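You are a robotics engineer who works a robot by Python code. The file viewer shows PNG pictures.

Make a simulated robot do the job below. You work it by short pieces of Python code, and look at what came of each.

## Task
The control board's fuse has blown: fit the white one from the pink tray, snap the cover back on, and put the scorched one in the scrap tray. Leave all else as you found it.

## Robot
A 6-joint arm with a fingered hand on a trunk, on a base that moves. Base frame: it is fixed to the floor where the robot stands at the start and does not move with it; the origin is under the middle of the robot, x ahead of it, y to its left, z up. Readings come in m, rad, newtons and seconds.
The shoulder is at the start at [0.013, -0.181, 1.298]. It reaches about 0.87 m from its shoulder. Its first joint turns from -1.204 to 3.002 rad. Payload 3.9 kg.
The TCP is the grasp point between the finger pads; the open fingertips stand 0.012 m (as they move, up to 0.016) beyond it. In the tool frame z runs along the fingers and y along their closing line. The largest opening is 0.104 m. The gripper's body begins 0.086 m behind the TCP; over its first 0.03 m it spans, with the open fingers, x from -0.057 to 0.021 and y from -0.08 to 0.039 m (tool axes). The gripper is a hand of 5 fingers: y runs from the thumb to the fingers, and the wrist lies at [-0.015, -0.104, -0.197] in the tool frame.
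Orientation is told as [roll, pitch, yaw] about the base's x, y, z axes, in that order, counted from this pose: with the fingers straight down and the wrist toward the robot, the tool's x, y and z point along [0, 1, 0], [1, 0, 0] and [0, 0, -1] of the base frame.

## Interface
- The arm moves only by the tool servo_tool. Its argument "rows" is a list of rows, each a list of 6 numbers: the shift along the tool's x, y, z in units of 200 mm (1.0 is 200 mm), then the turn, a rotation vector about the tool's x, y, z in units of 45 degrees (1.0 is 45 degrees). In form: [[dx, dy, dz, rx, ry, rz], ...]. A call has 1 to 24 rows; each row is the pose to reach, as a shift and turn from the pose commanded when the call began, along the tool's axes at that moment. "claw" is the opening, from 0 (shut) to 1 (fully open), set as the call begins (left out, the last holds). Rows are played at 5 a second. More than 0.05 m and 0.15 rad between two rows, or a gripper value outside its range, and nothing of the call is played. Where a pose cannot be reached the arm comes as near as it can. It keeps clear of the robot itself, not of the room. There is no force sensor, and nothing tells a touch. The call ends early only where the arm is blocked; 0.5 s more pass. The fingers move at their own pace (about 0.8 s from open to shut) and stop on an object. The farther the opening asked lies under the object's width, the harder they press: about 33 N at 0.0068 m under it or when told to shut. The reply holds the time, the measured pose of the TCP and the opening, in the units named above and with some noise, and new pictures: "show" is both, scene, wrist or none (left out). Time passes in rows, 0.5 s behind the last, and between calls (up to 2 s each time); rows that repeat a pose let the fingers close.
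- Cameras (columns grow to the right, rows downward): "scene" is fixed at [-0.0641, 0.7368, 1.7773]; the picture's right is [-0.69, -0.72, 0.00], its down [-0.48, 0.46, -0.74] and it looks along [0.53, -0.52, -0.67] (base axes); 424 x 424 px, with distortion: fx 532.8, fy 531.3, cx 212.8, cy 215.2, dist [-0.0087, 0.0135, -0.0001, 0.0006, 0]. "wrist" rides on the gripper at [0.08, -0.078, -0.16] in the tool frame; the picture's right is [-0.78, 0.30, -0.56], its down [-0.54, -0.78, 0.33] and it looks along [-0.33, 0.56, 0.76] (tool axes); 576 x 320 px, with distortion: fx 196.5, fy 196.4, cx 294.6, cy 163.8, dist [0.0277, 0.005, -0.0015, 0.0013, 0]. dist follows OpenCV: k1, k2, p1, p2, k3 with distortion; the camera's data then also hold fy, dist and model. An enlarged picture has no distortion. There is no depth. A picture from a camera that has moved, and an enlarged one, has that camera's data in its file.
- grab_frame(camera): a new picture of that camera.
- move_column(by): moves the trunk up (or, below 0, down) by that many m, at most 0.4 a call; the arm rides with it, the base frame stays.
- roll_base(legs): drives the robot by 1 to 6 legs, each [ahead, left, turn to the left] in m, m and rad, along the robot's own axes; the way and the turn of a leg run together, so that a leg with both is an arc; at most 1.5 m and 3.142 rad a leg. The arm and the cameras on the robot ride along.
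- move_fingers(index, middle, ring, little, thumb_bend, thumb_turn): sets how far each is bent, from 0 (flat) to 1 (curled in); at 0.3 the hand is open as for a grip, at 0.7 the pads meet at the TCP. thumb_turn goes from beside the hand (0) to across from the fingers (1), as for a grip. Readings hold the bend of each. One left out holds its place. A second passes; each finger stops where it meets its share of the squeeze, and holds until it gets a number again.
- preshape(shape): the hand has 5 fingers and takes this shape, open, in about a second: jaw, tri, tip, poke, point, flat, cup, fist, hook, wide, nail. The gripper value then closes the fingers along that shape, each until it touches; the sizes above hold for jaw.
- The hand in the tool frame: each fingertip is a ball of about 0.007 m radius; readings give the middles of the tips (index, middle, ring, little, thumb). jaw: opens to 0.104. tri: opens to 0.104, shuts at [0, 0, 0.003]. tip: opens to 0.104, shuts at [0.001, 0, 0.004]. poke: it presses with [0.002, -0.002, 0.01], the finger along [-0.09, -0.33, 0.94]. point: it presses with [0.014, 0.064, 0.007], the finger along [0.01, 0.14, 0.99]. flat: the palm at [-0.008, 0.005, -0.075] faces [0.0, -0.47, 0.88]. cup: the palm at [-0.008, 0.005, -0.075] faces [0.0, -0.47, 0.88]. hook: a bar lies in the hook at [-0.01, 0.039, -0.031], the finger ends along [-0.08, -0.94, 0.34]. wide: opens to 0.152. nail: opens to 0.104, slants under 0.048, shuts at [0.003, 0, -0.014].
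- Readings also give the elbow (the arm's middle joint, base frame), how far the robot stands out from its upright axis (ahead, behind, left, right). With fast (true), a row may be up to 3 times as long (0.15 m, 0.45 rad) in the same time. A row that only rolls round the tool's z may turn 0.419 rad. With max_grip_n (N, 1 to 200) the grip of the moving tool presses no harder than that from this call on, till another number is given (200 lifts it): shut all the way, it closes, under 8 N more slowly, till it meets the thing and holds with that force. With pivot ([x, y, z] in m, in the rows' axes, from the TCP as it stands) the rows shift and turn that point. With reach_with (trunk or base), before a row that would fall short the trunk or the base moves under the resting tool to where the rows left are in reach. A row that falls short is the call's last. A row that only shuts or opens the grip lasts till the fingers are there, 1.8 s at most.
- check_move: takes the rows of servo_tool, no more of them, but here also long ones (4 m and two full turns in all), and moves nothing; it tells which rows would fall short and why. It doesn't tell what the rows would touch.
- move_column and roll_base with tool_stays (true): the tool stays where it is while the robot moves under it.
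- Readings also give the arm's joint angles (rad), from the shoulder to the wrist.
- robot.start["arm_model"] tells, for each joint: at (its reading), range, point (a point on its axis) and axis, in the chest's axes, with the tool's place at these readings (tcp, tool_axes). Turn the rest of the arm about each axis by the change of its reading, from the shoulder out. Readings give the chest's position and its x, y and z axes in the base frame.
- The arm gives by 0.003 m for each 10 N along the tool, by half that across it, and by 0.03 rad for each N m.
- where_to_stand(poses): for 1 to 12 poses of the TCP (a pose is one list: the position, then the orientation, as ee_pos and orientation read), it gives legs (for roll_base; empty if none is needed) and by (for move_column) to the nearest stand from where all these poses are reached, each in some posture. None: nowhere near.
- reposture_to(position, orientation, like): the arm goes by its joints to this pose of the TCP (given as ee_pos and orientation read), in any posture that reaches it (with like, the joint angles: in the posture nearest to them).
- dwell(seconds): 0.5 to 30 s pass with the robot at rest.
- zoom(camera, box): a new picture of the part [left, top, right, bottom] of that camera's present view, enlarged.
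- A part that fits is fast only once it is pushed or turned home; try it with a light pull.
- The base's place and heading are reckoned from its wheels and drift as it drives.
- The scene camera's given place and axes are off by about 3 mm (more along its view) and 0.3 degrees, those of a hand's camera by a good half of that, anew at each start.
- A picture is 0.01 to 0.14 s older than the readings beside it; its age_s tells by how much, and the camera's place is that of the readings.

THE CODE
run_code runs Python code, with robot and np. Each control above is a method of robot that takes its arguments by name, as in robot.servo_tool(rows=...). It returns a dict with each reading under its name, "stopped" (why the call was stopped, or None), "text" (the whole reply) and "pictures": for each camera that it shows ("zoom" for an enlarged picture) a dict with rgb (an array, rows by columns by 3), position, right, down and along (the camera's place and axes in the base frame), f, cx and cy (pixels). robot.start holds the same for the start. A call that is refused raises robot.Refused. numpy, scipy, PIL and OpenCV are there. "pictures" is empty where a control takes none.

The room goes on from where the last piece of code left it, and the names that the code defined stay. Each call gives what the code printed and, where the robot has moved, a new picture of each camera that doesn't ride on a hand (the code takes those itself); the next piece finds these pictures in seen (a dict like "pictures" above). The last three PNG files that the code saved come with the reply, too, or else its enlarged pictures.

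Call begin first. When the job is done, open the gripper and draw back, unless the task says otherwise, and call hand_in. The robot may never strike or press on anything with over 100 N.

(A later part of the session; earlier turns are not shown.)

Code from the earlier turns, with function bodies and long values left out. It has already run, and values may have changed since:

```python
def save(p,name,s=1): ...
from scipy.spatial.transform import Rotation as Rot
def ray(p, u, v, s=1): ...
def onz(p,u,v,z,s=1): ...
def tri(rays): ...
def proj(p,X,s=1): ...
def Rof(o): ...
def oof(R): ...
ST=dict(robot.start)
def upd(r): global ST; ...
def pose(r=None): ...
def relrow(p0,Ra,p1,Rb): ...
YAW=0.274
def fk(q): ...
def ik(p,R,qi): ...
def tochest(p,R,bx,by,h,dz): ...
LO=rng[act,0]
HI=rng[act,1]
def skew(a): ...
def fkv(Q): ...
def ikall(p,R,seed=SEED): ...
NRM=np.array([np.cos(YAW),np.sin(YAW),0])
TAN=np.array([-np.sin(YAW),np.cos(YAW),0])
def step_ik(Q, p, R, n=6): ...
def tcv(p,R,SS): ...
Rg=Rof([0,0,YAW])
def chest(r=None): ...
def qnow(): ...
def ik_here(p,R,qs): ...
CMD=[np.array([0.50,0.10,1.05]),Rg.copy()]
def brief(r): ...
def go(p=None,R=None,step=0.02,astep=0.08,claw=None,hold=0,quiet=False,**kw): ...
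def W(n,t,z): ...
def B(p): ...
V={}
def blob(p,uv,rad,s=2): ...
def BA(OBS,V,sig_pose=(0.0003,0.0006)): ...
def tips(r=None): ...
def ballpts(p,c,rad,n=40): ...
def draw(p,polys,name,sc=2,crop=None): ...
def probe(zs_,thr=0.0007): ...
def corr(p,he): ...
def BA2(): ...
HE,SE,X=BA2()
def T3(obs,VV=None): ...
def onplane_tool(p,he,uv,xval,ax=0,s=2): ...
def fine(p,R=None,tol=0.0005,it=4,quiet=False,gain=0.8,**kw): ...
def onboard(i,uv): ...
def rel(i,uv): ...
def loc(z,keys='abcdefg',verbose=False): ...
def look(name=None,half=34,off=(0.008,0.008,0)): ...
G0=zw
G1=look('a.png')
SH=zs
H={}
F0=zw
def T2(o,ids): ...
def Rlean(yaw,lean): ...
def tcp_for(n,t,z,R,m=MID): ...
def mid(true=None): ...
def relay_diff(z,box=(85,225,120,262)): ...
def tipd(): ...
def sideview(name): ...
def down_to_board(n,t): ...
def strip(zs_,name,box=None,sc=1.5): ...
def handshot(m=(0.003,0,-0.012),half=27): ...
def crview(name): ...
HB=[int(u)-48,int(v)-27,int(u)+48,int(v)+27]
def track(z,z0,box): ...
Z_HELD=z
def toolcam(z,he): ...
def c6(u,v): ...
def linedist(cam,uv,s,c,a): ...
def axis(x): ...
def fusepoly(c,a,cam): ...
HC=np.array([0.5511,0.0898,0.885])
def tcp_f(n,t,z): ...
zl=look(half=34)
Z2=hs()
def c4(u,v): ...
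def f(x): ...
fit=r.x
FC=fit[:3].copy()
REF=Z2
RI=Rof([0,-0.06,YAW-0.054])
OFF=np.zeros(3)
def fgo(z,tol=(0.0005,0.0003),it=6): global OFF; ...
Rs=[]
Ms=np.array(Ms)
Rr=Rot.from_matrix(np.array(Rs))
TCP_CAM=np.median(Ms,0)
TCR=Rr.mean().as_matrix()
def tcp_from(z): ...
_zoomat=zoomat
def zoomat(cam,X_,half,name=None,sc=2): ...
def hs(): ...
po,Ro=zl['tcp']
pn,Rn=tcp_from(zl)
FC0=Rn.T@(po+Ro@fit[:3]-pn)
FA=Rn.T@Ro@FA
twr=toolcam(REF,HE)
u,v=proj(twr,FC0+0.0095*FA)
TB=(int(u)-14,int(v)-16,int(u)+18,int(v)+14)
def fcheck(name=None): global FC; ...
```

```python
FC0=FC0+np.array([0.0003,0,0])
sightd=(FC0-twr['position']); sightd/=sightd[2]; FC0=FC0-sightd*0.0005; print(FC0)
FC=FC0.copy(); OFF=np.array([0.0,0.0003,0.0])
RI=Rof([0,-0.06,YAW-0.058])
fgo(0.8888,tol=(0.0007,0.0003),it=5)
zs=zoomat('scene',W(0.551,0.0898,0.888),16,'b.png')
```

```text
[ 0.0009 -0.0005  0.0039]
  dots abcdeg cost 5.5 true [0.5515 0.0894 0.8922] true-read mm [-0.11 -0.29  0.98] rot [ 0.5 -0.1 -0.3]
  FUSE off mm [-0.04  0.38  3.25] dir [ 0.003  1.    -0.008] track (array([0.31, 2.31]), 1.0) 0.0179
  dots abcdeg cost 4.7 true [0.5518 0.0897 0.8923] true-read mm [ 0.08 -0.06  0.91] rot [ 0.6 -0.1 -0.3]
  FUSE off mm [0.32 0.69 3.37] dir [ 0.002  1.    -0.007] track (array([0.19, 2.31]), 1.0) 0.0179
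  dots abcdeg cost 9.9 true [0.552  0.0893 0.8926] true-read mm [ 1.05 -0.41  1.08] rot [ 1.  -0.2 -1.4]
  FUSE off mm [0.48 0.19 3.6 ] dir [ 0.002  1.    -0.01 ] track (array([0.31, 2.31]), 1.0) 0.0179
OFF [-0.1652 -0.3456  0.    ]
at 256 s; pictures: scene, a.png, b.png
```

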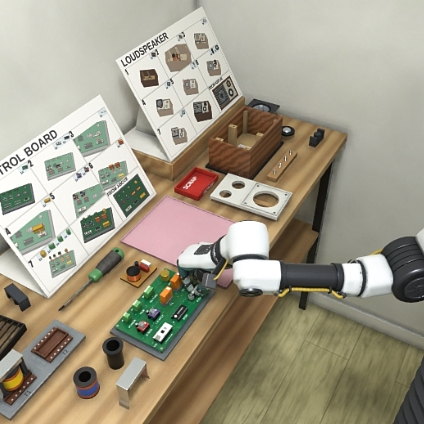

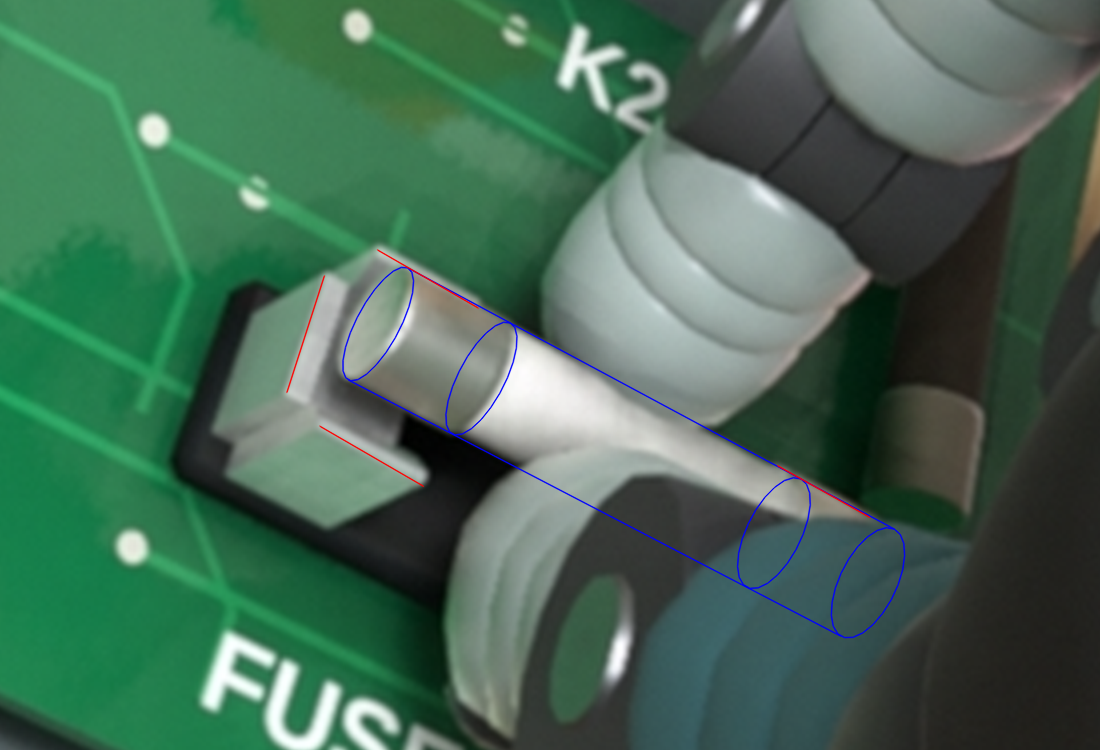

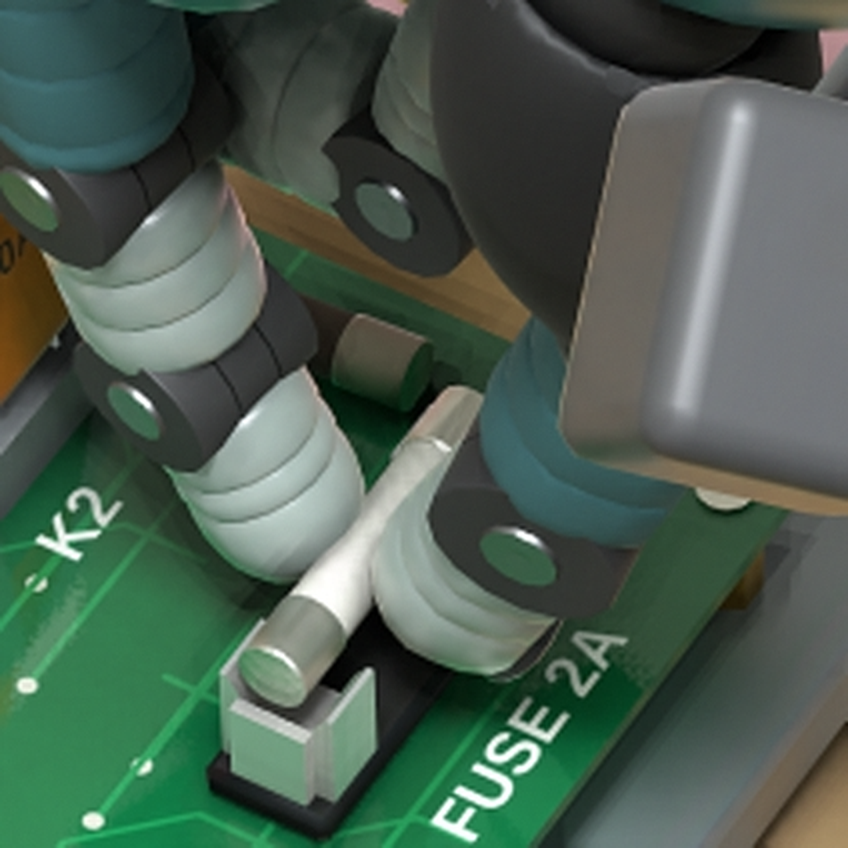

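```python
OFF[0]-=0.0005
go(tcp_f(HC[0]+OFF[0],HC[1]+OFF[1],0.8868),RI,step=0.001); e=fcheck('a.png')
zs=zoomat('scene',W(0.551,0.0898,0.888),16,'b.png')
```

```text
t 256.3 pos [0.5061 0.2358 0.8891] ntz [0.551  0.0901 0.8891] ori [0.002, -0.058, 0.219] gap 0.0039 err mm [ 0.2  1.3 -1.7] stopped None
  dots abcdeg cost 6.2 true [0.5511 0.0887 0.8915] true-read mm [ 0.84 -0.79  0.07] rot [ 0.5  0.2 -1.2]
  FUSE off mm [-0.42 -0.35  2.53] dir [ 0.002  1.    -0.008] track (array([0.19, 2.31]), 1.0) 0.0179
at 256 s; pictures: scene, a.png, b.png
```

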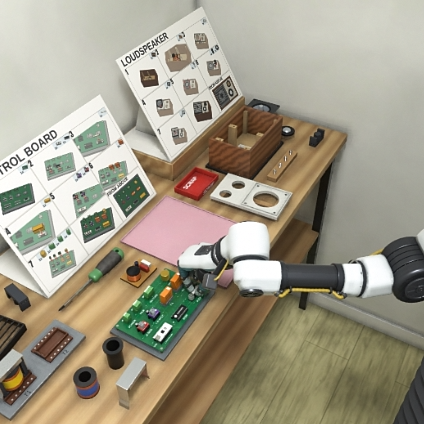

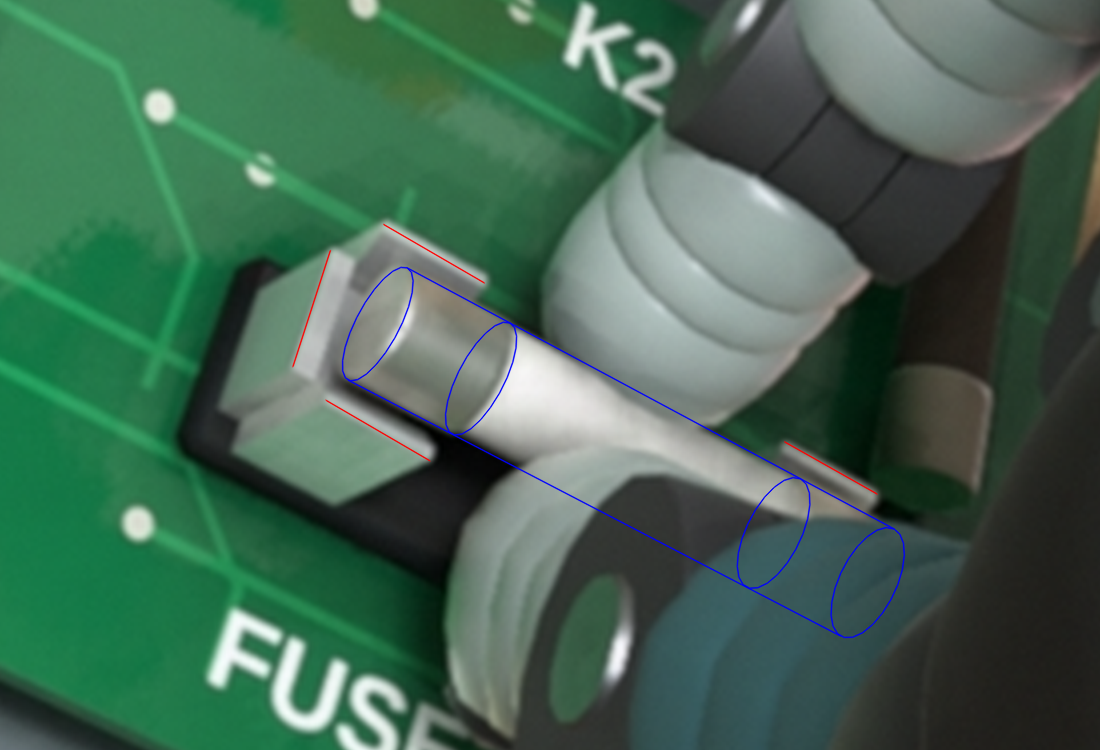

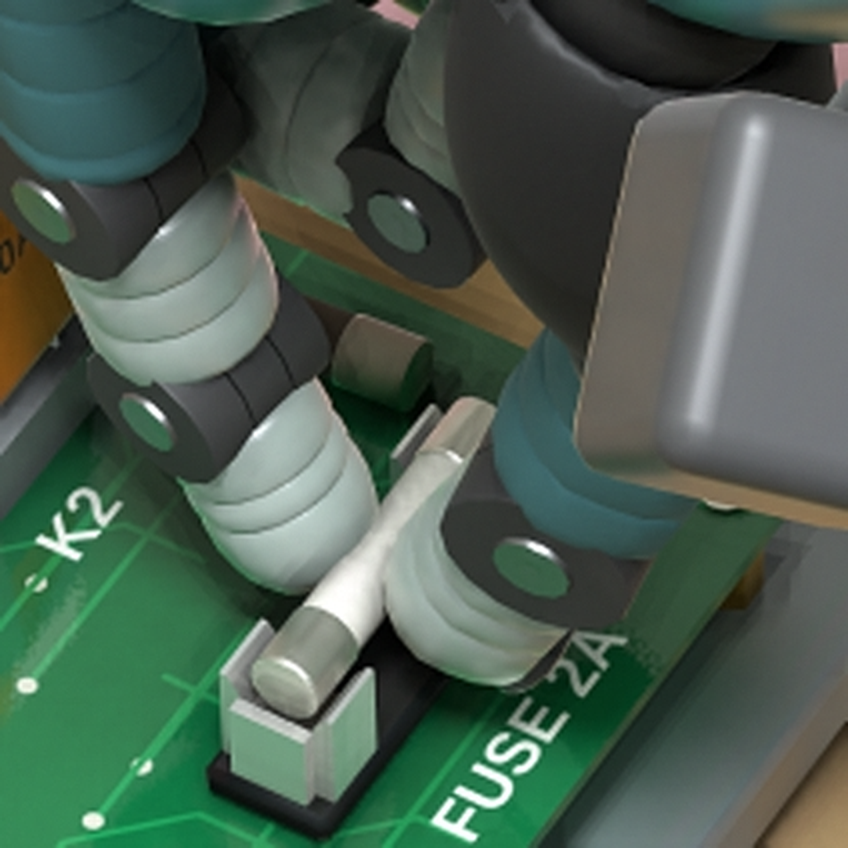

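```python
OFF[1]+=0.0001
for z in (0.8858,0.8848):
    go(tcp_f(HC[0]+OFF[0],HC[1]+OFF[1],z),RI,step=0.001); e=fcheck('a.png')
zs=zoomat('scene',W(0.551,0.0898,0.888),16,'b.png')
```

```text
t 256.8 pos [0.5045 0.2355 0.8908] ntz [0.5494 0.0902 0.8908] ori [0.002, -0.058, 0.219] gap 0.0039 err mm [-1.5  1.4  1. ] stopped None
  dots abcdeg cost 10.1 true [0.5512 0.0887 0.8901] true-read mm [-0.23 -1.49  0.79] rot [ 0.4 -0.  -0.8]
  FUSE off mm [-0.33 -0.32  1.13] dir [ 0.002  1.    -0.009] track (array([0.19, 2.31]), 0.99) 0.0179
t 257.3 pos [0.5054 0.2356 0.8894] ntz [0.5503 0.0901 0.8894] ori [0.002, -0.058, 0.219] gap 0.0039 err mm [-0.6  1.3  0.6] stopped None
  dots abcdeg cost 6.0 true [0.5508 0.089  0.8897] true-read mm [ 0.63 -0.04 -0.86] rot [ 0.1  0.7 -0.1]
  FUSE off mm [-0.7  -0.04  0.75] dir [ 0.002  1.    -0.009] track (array([0.31, 2.44]), 0.99) 0.0179
at 257 s; pictures: scene, a.png, b.png
```

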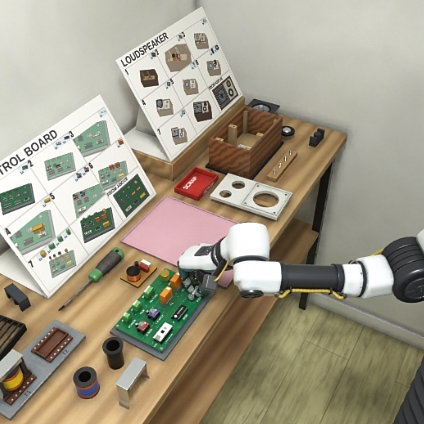

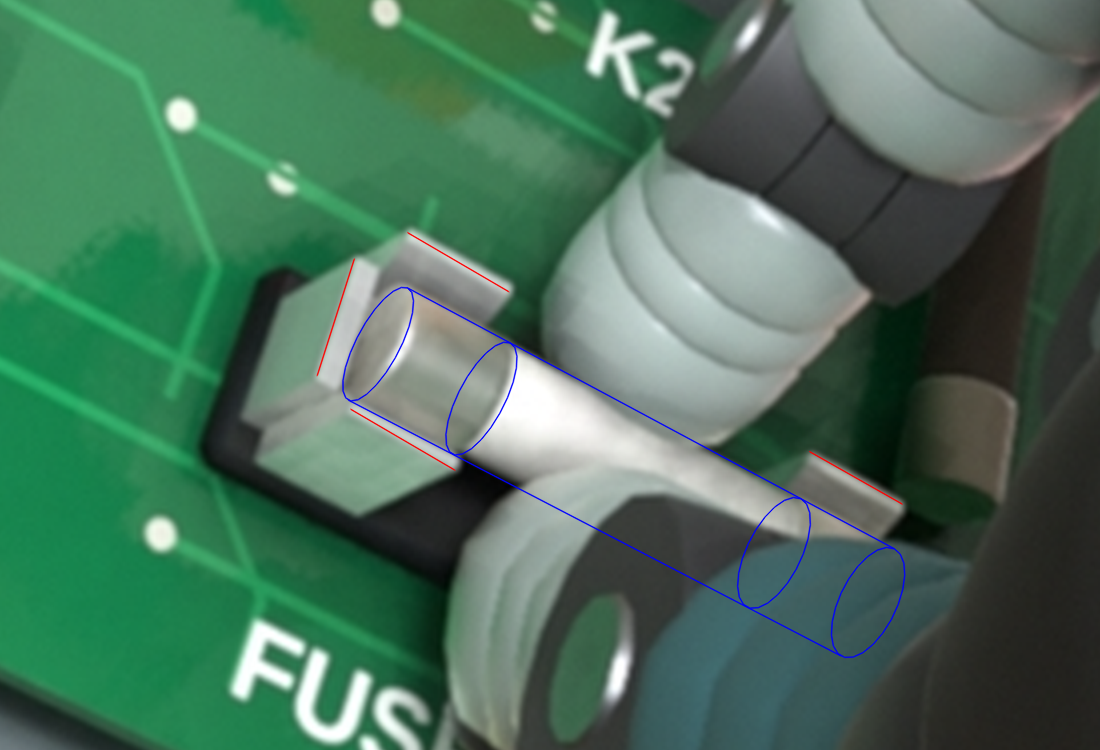

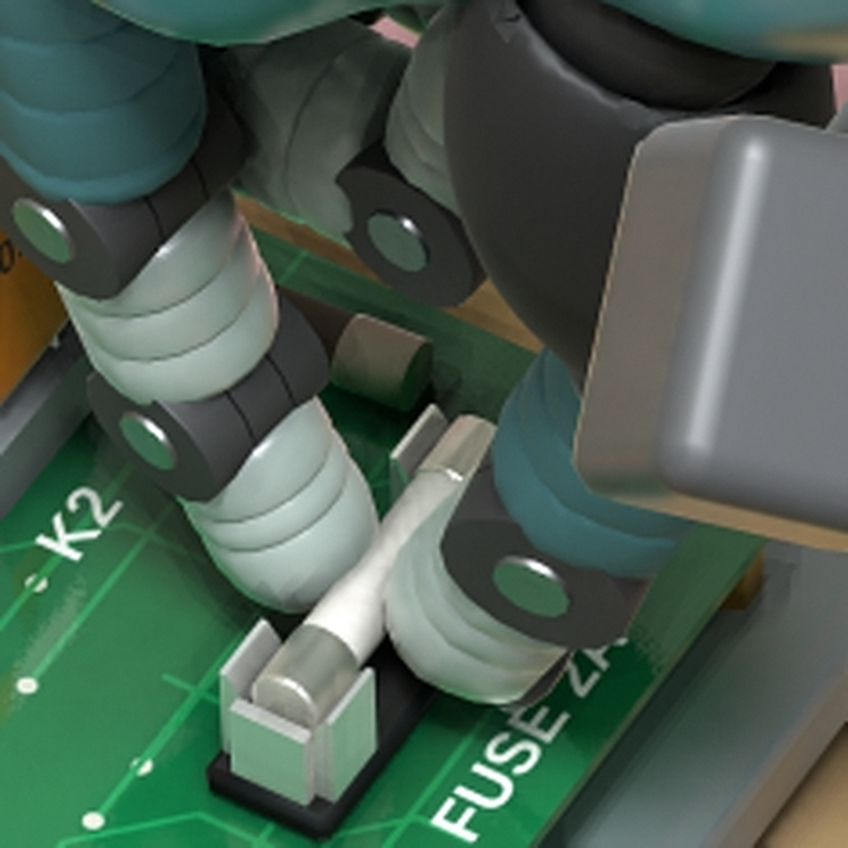

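```python
OFF[0]+=0.0003
go(tcp_f(HC[0]+OFF[0],HC[1]+OFF[1],0.8836),RI,step=0.001); e=fcheck()
r=go(claw=0.12,hold=6); print(tipd())
go(CMD[0]+[0,0,0.04],step=0.006)
go(W(0.56,0.0,0.945),Rg,step=0.02,hold=1)
zs=zoomat('scene',W(0.5512,0.0898,0.88),18,'b.png')
save(SH,'c.png',2)
V[28]=look('a.png',half=34)
```

```text
t 257.9 pos [0.5058 0.2353 0.8891] ntz [0.5506 0.0897 0.8891] ori [0.003, -0.058, 0.221] gap 0.004 err mm [-0.6  0.8  1.5] stopped None
  dots abcdeg cost 7.1 true [0.551  0.0889 0.8892] true-read mm [ 0.54  0.23 -1.06] rot [ 0.1  0.7 -0. ]
  FUSE off mm [-0.47 -0.23  0.24] dir [ 0.005  1.    -0.008] track (array([0.94, 2.19]), 0.99) 0.0179
t 260.1 pos [0.5061 0.2347 0.8887] ntz [0.5507 0.089  0.8887] ori [0.002, -0.058, 0.221] gap 0.0108 err mm [-0.4  0.2  1.1] stopped None
(array([0.0006, 0.0131, 0.0036]), array([-0.0011, -0.0149,  0.0027]), 0.0281)
t 261.9 pos [0.5052 0.2347 0.9266] ntz [0.5499 0.0892 0.9266] ori [0.003, -0.058, 0.221] gap 0.0108 err mm [-1.3  0.4 -1. ] stopped None
t 263.5 pos [0.5382 0.1531 0.9453] ntz [0.5595 0.0018 0.9453] ori [-0.004, 0.001, 0.275] gap 0.0108 err mm [-0.5  1.8  0.3] stopped None
  dots abcde cost 3.3 true [0.5591 0.0018 0.9451] true-read mm [0.12 0.75 0.23] rot [ 0.9  0.1 -0.4]
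at 263 s; pictures: scene, b.png, c.png, a.png
```

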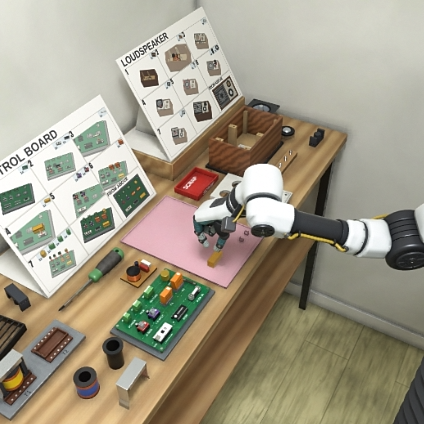

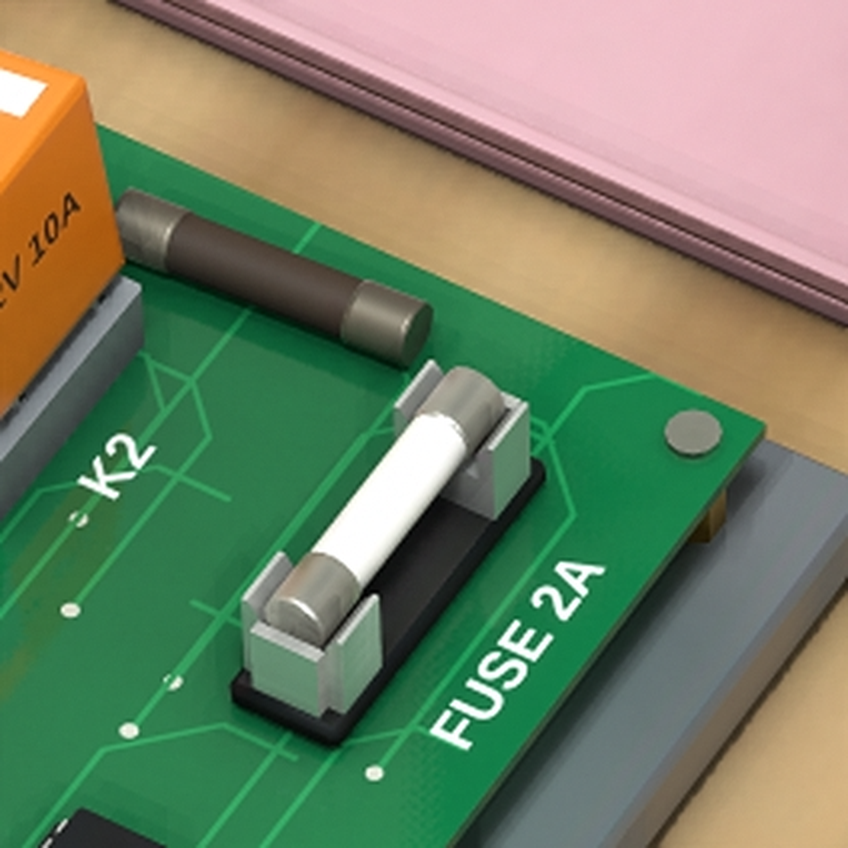

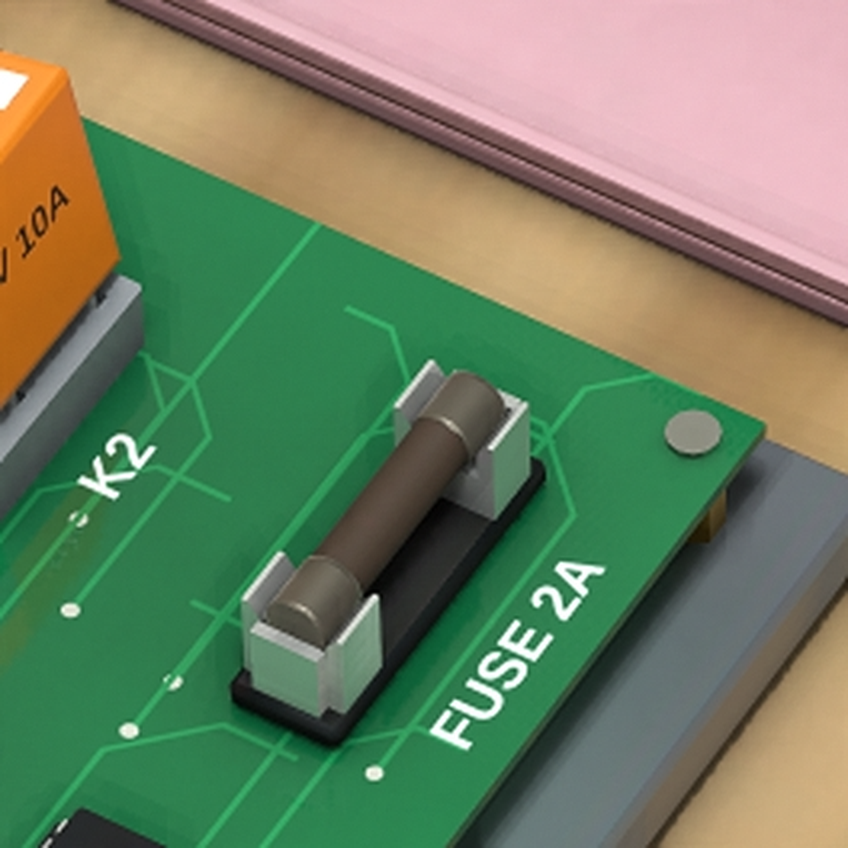

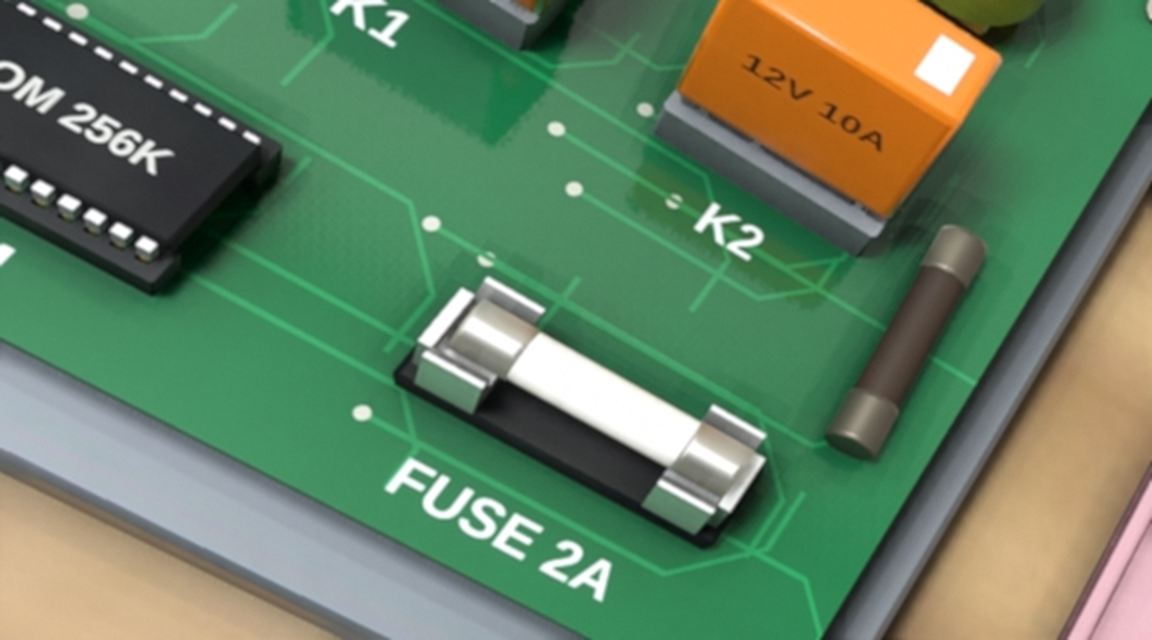

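```python
S_LOOSE=zs
r=go(claw=0,max_grip_n=20,hold=6); print(tipd())
RP=Rof([0,-0.08,YAW-0.009])
f=np.array(ST['fingertips']); PM=(f[0]+f[4])/2; print(PM)
def tcp_p(n,t,z): return W(n,t,z)-RP@PM
go(tcp_p(0.5511,0.0898,0.925),RP,step=0.02)
go(tcp_p(0.5511,0.0898,0.899),RP,step=0.005); z=look(); print(mid(z['true']))
def capshift(zs):
    return track(zs,S_LOOSE,(132,292,166,322))
zs=zoomat('scene',W(0.5512,0.0898,0.88),18); print(capshift(S_LOOSE),capshift(SH),capshift(zs))
for zz in (0.896,0.894,0.892,0.890):
    go(tcp_p(0.5511,0.0898,zz),RP,step=0.002,quiet=True); z=look('a.png'); zs=zoomat('scene',W(0.5512,0.0898,0.88),18,'b.png')
    print(zz,mid(z['true']),tipd(),capshift(zs))
```

```text
t 265.6 pos [0.5384 0.153  0.9452] ntz [0.5597 0.0016 0.9452] ori [-0.004, 0.001, 0.275] gap 0.0 err mm [-0.3  1.6  0.2] stopped None
(array([0.002 , 0.0033, 0.0046]), array([-0.0019, -0.0051,  0.0023]), 0.0095)
[ 0.0001 -0.0009  0.0034]
t 267.2 pos [0.5055 0.2362 0.9289] ntz [0.5506 0.0906 0.9289] ori [-0.003, -0.078, 0.267] gap 0.0 err mm [-1.2  0.9  0.4] stopped None
t 268.8 pos [0.507  0.2361 0.9022] ntz [0.552  0.0901 0.9022] ori [-0.001, -0.078, 0.267] gap 0.0 err mm [ 0.3  0.4 -0.3] stopped None
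  dots abcdeg cost 3.0 true [0.5521 0.0899 0.9023] true-read mm [ 0.18  0.11 -0.5 ] rot [ 0.4  0.4 -0.7]
[0.5515 0.09   0.8988]
(array([-0.06, -0.06]), 1.0) (array([0.06, 0.31]), 0.76) (array([0.19, 0.19]), 0.97)
  dots abcdeg cost 6.4 true [0.5519 0.0899 0.8996] true-read mm [-0.96 -0.7  -0.58] rot [-0.4  0.5  0.6]
0.896 [0.5513 0.09   0.8961] (array([0.002 , 0.0033, 0.0046]), array([-0.0019, -0.0051,  0.0023]), 0.0095) (array([0.19, 0.19]), 0.97)
  dots abcdeg cost 2.1 true [0.5524 0.0894 0.8979] true-read mm [0.37 0.19 0.19] rot [0.2 0.1 0.4]
0.894 [0.5518 0.0895 0.8944] (array([0.002 , 0.0033, 0.0046]), array([-0.0019, -0.0051,  0.0023]), 0.0095) (array([0.19, 0.19]), 0.97)
  dots abcdeg cost 6.2 true [0.5525 0.0896 0.8962] true-read mm [ 0.23 -0.92  0.87] rot [ 0.2 -0.4 -0.5]
0.892 [0.5519 0.0897 0.8927] (array([0.002 , 0.0033, 0.0046]), array([-0.0019, -0.0051,  0.0023]), 0.0095) (array([0.19, 0.19]), 0.97)
  dots abcdeg cost 2.6 true [0.5522 0.0901 0.8954] true-read mm [ 0.16 -0.58  0.3 ] rot [-0.2 -0.2  0.4]
0.89 [0.5514 0.0903 0.8914] (array([0.002 , 0.0033, 0.0046]), array([-0.0016, -0.0054,  0.0032]), 0.0095) (array([ 166.44, -292.31]), 0.7)
at 272 s; pictures: scene, a.png, b.png
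```

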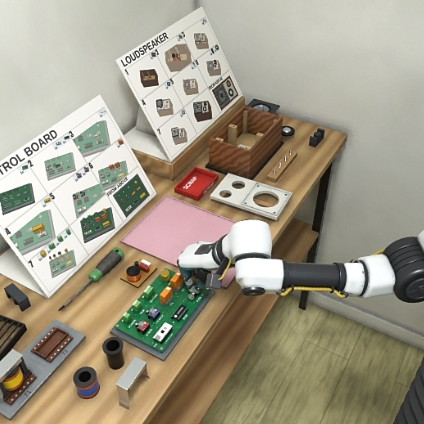

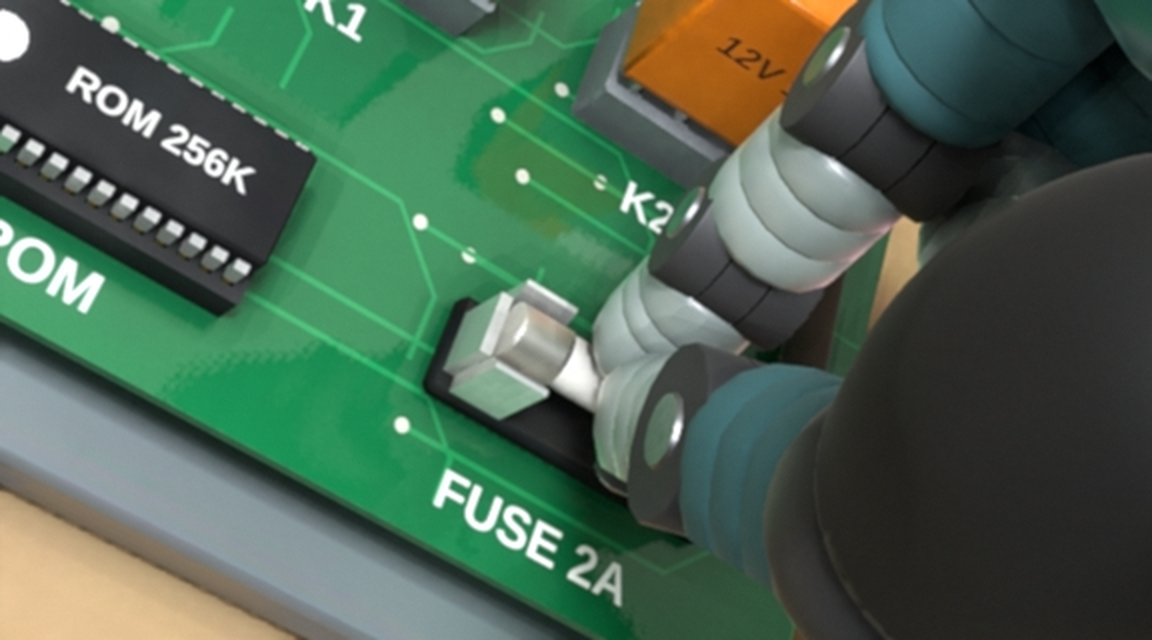

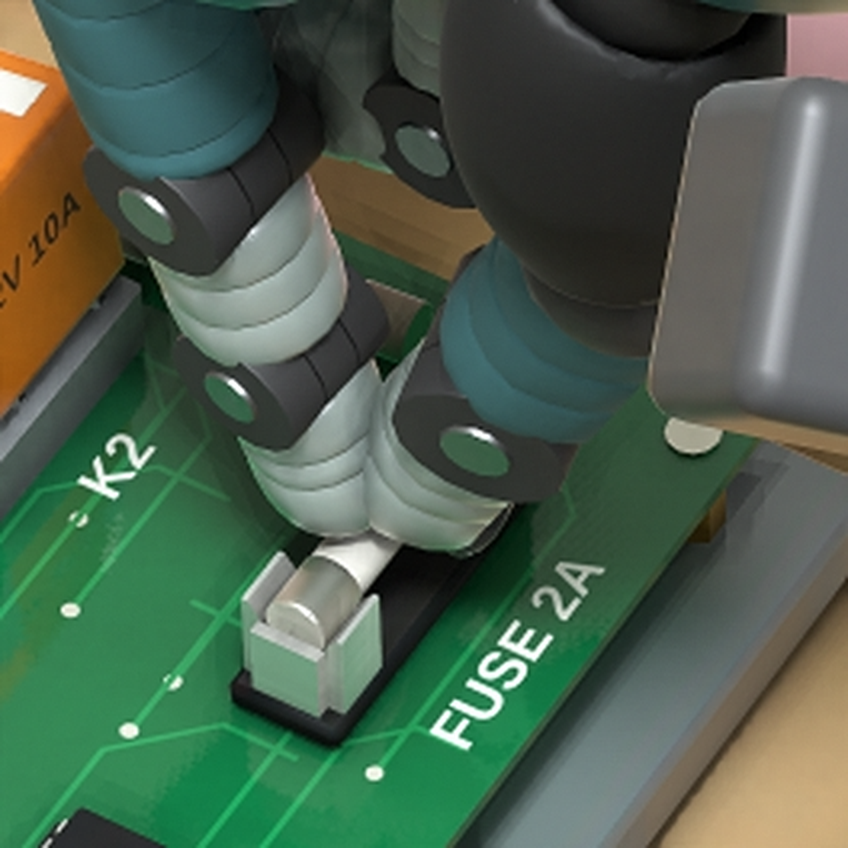

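```python
go(tcp_p(0.5511,0.0898,0.888),RP,step=0.002,hold=1); z=look(); print(mid(z['true']),tipd())
go(tcp_p(0.5511,0.0898,0.93),RP,step=0.008)
go(W(0.56,0.0,0.945),Rg,step=0.02,hold=1)
zs=zoomat('scene',W(0.5512,0.0898,0.88),18); S_HOME=zs
strip([SH,S_LOOSE,S_HOME],'a.png',box=(110,170,280,380),sc=3)
```

```text
t 273.0 pos [0.505  0.2356 0.8957] ntz [0.5499 0.0902 0.8957] ori [0.0, -0.081, 0.267] gap 0.0 err mm [-1.8  0.4  4.2] stopped None
  dots abcdeg cost 2.7 true [0.5518 0.0896 0.895 ] true-read mm [0.04 0.41 0.39] rot [ 0.  -0.2  0.7]
[0.5509 0.0902 0.8909] (array([0.0021, 0.0042, 0.0046]), array([-0.001 , -0.0066,  0.0035]), 0.0113)
t 274.7 pos [0.5063 0.2354 0.9339] ntz [0.5511 0.0896 0.9339] ori [-0.001, -0.076, 0.267] gap 0.0 err mm [-0.6 -0.1  0.4] stopped None
t 276.5 pos [0.5382 0.1528 0.9465] ntz [0.5595 0.0015 0.9465] ori [-0.003, 0.004, 0.271] gap 0.0 err mm [-0.5  1.5  1.5] stopped None
at 277 s; pictures: scene, a.png
```

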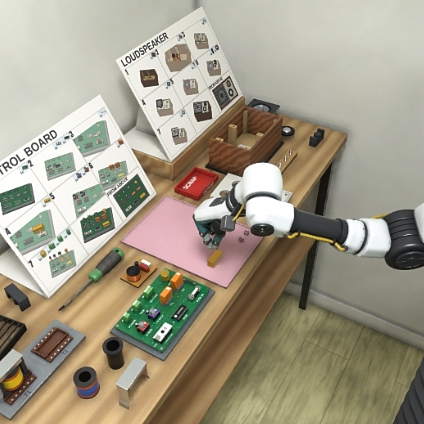

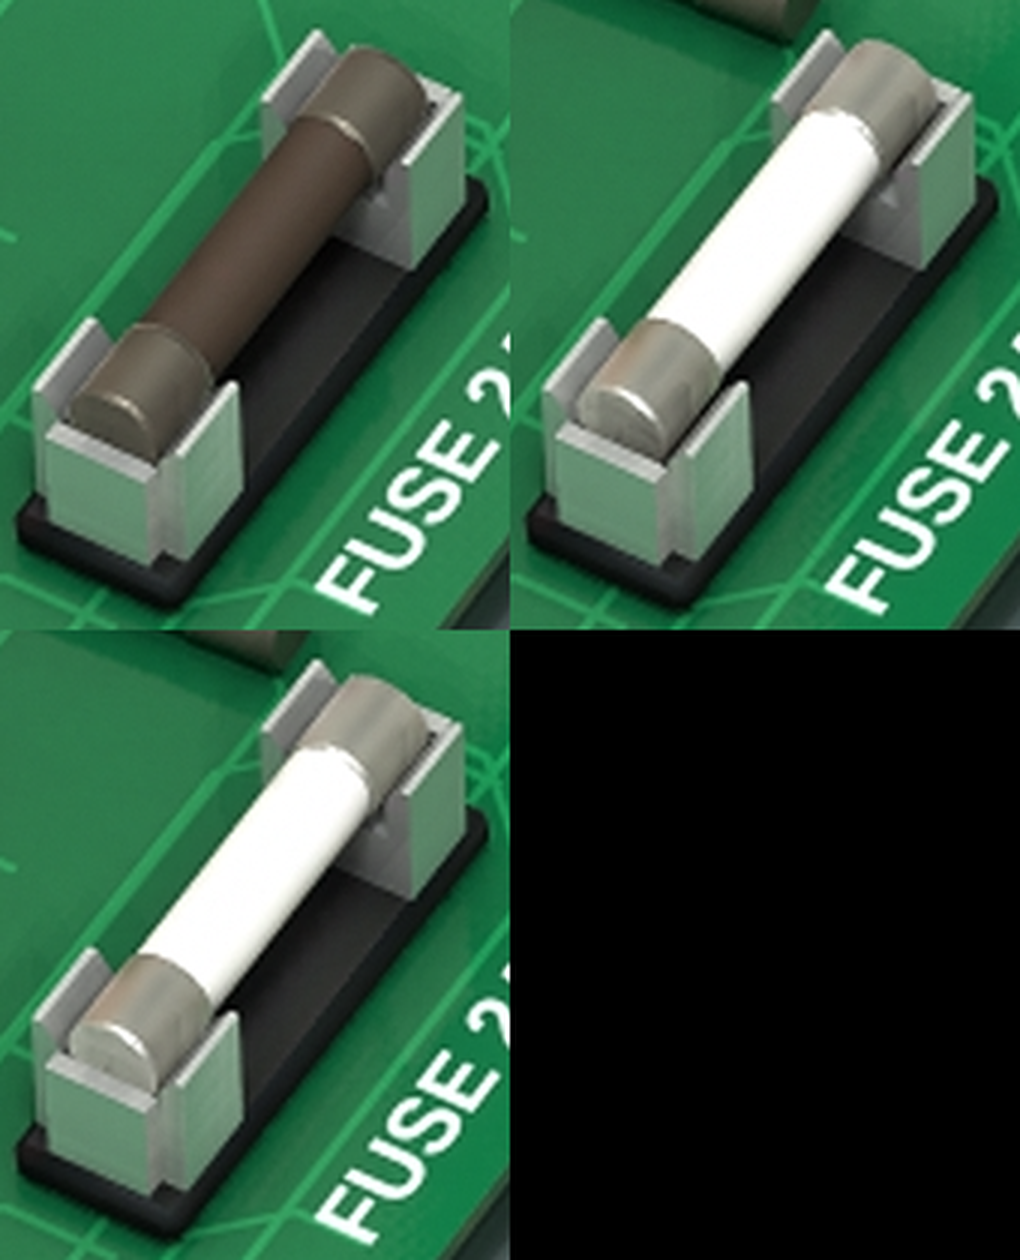

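```python
r=go(claw=0.12,hold=5)
go(W(0.5508,0.0895,0.925),RP,step=0.02)
go(W(0.5508,0.0895,0.8892),RP,step=0.005); z=look()
r=go(claw=0,max_grip_n=1.2,hold=8); print(tipd())
A=zoomat('scene',W(0.5512,0.0898,0.88),18)
go(W(0.5508,0.0895,0.8907),RP,step=0.001,hold=1); print(tipd()); z=look()
Bq=zoomat('scene',W(0.5512,0.0898,0.88),18)
go(W(0.5508,0.0895,0.8920),RP,step=0.001,hold=1); print(tipd()); z=look()
Cq=zoomat('scene',W(0.5512,0.0898,0.88),18)
strip([S_HOME,A,Bq,Cq],'a.png',box=(110,170,280,380),sc=2.5)
```

```text
t 280.6 pos [0.5389 0.1524 0.9468] ntz [0.56   0.0009 0.9468] ori [-0.001, 0.004, 0.271] gap 0.0127 err mm [0.  0.9 1.8] stopped None
t 282.1 pos [0.5068 0.2362 0.9261] ntz [0.5518 0.0903 0.9261] ori [0.0, -0.074, 0.263] gap 0.0127 err mm [1.  0.8 1.1] stopped None
t 283.9 pos [0.5066 0.2351 0.8887] ntz [0.5513 0.0893 0.8887] ori [0.0, -0.074, 0.263] gap 0.0127 err mm [ 0.5 -0.2 -0.5] stopped None
  dots abcdeg cost 6.0 true [0.5514 0.0897 0.891 ] true-read mm [0.95 0.2  0.8 ] rot [ 0.1 -0.3  0.1]
t 286.5 pos [0.5065 0.2359 0.8906] ntz [0.5514 0.09   0.8906] ori [0.0, -0.074, 0.263] gap 0.0033 err mm [0.6 0.5 1.4] stopped None
(array([0.0014, 0.0071, 0.0046]), array([-0.0001, -0.0101,  0.0019]), 0.0175)
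t 287.2 pos [0.5065 0.236  0.8908] ntz [0.5515 0.0901 0.8908] ori [0.0, -0.074, 0.263] gap 0.0033 err mm [0.7 0.6 0.1] stopped None
(array([0.0014, 0.0071, 0.0046]), array([-0.0001, -0.0101,  0.0019]), 0.0175)
  dots abcdeg cost 2.3 true [0.5518 0.0898 0.8909] true-read mm [-0.52  0.02  0.03] rot [ 0.   0.1 -0.1]
t 287.9 pos [0.5059 0.2353 0.8924] ntz [0.5507 0.0896 0.8924] ori [0.0, -0.074, 0.263] gap 0.0033 err mm [-0.1  0.1  0.4] stopped None
(array([0.0014, 0.0071, 0.0046]), array([-0.0001, -0.0101,  0.0019]), 0.0175)
  dots abcdeg cost 3.5 true [0.5514 0.0896 0.892 ] true-read mm [0.21 0.23 0.69] rot [-0.  -0.3  0.7]
at 288 s; pictures: scene, a.png
```

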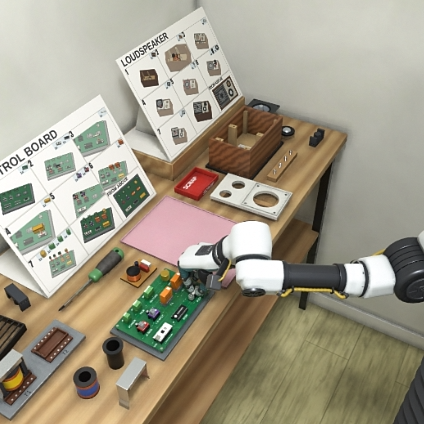

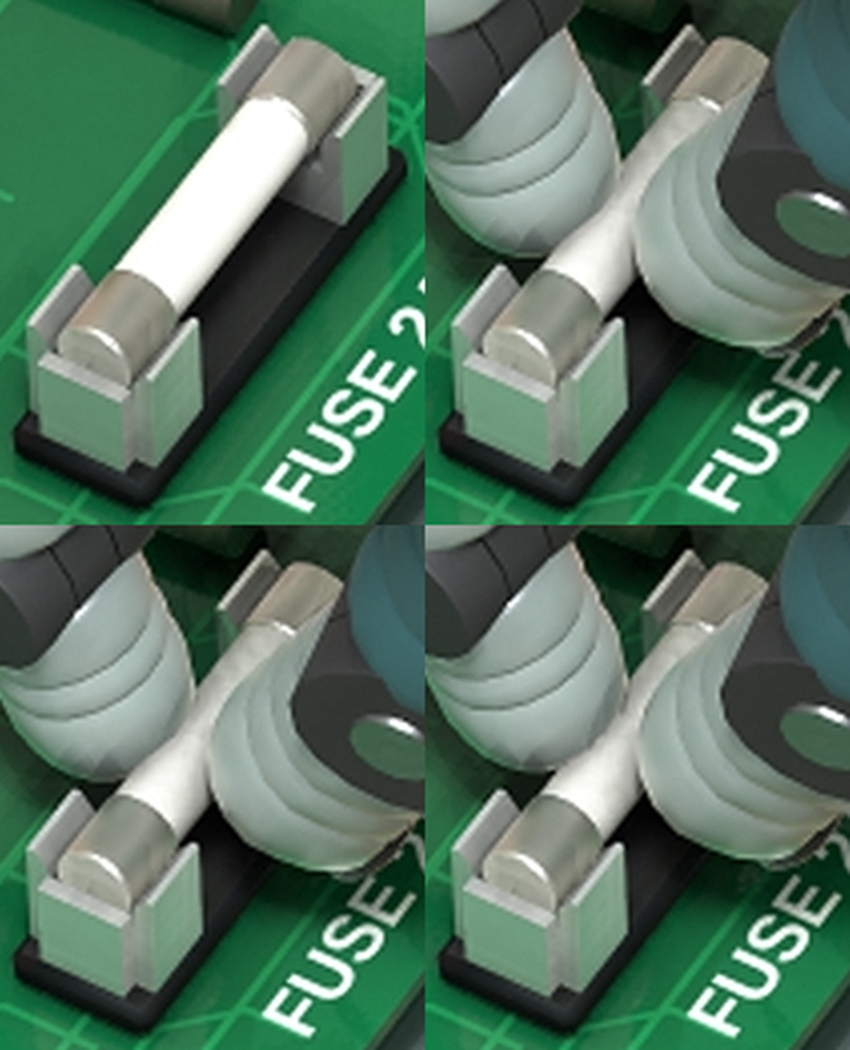

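```python
r=go(claw=0.12,hold=5)
go(W(0.5508,0.0895,0.94),RP,step=0.008)
go(W(0.54,0.03,0.98),Rg,step=0.02)
stands=[]
for dn in [-0.1,-0.05,0,0.05,0.1]:
  for dt in [0.15,0.2,0.25,0.3,0.35,0.4]:
    for h in [0.4,0.5,0.6,0.7,0.8,0.9,1.0]:
      for dz in (0.025,0.05):
        b=dn*NRM+dt*TAN; stands.append((b[0],b[1],h,dz,dn,dt))
SS=np.array(stands); Q=np.tile([0.45,0.3,1.1,-0.35,-1.65,1.75],(len(SS),1))
mm=np.full(len(Q),9.);sv=mm.copy()
path=[(W(0.575,0.065,z),-np.pi/2) for z in (0.868,0.89,0.92)]+[(W(0.585,0.065-0.1*f,0.92),-np.pi/2*(1-f)) for f in np.linspace(0,0.6,6)]
for i,(p,y) in enumerate(path):
    pp,RR,Rb,cc=tcv(p,Rof([0,0,YAW+y]),SS); Q,e,J,el=step_ik(Q,pp,RR,20 if i==0 else 6)
    m=np.minimum(Q-LO,HI-Q).min(1); m[e>1e-3]=-1; mm=np.minimum(mm,m); sv=np.minimum(sv,np.linalg.svd(J)[1][:,-1])
    if i==0: Qc=Q.copy()
for i in np.argsort(-np.minimum(mm/0.25,sv/0.075)+SS[:,5]*0.5)[:12]: print(SS[i].round(3),Qc[i].round(2),mm[i].round(2),sv[i].round(3))
print(ST['robot x, y, heading'],ST['trunk travel left (down, up)'])
```

```text
t 289.7 pos [0.5056 0.2351 0.8924] ntz [0.5504 0.0895 0.8924] ori [0.0, -0.074, 0.263] gap 0.0108 err mm [-0.4  0.   0.4] stopped None
t 291.3 pos [0.5041 0.2342 0.9401] ntz [0.5487 0.0891 0.9401] ori [0.0, -0.074, 0.263] gap 0.0108 err mm [-2.1 -0.4  0.1] stopped None
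t 292.6 pos [0.5112 0.1743 0.982 ] ntz [0.5393 0.0295 0.982 ] ori [-0.003, -0.003, 0.276] gap 0.0108 err mm [-0.7 -0.5  2. ] stopped None
[-0.108  0.385  0.5    0.05   0.     0.4  ] [ 0.53  0.22  0.94 -0.44 -1.55  1.7 ] 0.3 0.089
[-0.108  0.385  0.4    0.025  0.     0.4  ] [ 0.62  0.13  0.89 -0.54 -1.56  1.64] 0.31 0.086
[-0.095  0.337  0.4    0.025  0.     0.35 ] [ 0.63  0.03  0.9  -0.61 -1.6   1.68] 0.28 0.089
[-0.095  0.337  0.5    0.05   0.     0.35 ] [ 0.54  0.13  0.94 -0.52 -1.6   1.74] 0.27 0.092
[-0.081  0.289  0.4    0.025  0.     0.3  ] [ 0.64 -0.06  0.87 -0.68 -1.62  1.74] 0.26 0.087
[-0.081  0.289  0.4    0.05   0.     0.3  ] [ 0.65 -0.05  0.77 -0.68 -1.55  1.79] 0.32 0.077
[-0.095  0.337  0.4    0.05   0.     0.35 ] [ 0.63  0.03  0.8  -0.61 -1.52  1.73] 0.34 0.079
[-0.06   0.399  0.4    0.05   0.05   0.4  ] [ 0.43  0.13  1.12 -0.53 -1.6   1.64] 0.27 0.11
[-0.068  0.241  0.4    0.025  0.     0.25 ] [ 0.67 -0.14  0.81 -0.74 -1.64  1.8 ] 0.25 0.082
[-0.081  0.289  0.5    0.05   0.     0.3  ] [ 0.57  0.04  0.92 -0.59 -1.62  1.78] 0.25 0.091
[-0.143  0.323  0.7    0.05  -0.05   0.35 ] [ 0.54  0.34  0.86 -0.33 -1.59  1.81] 0.26 0.076
[-0.054  0.193  0.5    0.05   0.     0.2  ] [ 0.65 -0.13  0.77 -0.71 -1.64  1.92] 0.23 0.077
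[-0.1027, -0.0297, 0.888] [-0.423, 0.034]
at 293 s; pictures: scene
```

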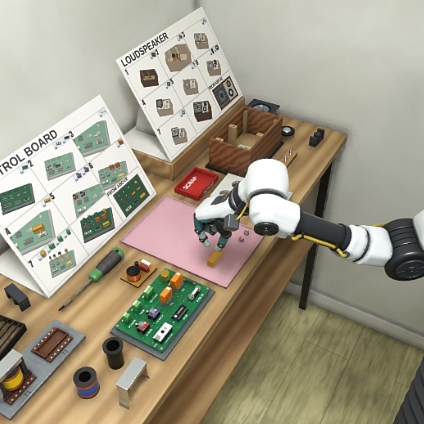

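```python
CT=W(0.570,-0.035,0.865)
for k,(n,t,z) in zip([30,31],[(0.54,-0.10,0.94),(0.645,-0.11,0.935)]):
    go(W(n,t,z),Rg,step=0.025,hold=3)
    V[k]=zoomat('wrist',CT,30,'v%d.png'%k)
zs=zoomat('scene',CT,18,'b.png'); S_CT=zs
```

```text
t 295.1 pos [0.5453 0.0503 0.94  ] ntz [ 0.5386 -0.0991  0.94  ] ori [-0.003, -0.003, 0.276] gap 0.0108 err mm [-1.4  0.9  0. ] stopped None
t 296.8 pos [0.6509 0.0687 0.934 ] ntz [ 0.6452 -0.11    0.934 ] ori [-0.003, -0.003, 0.276] gap 0.0108 err mm [ 0.2  0.  -1. ] stopped None
at 297 s; pictures: scene, v30.png, v31.png, b.png
```

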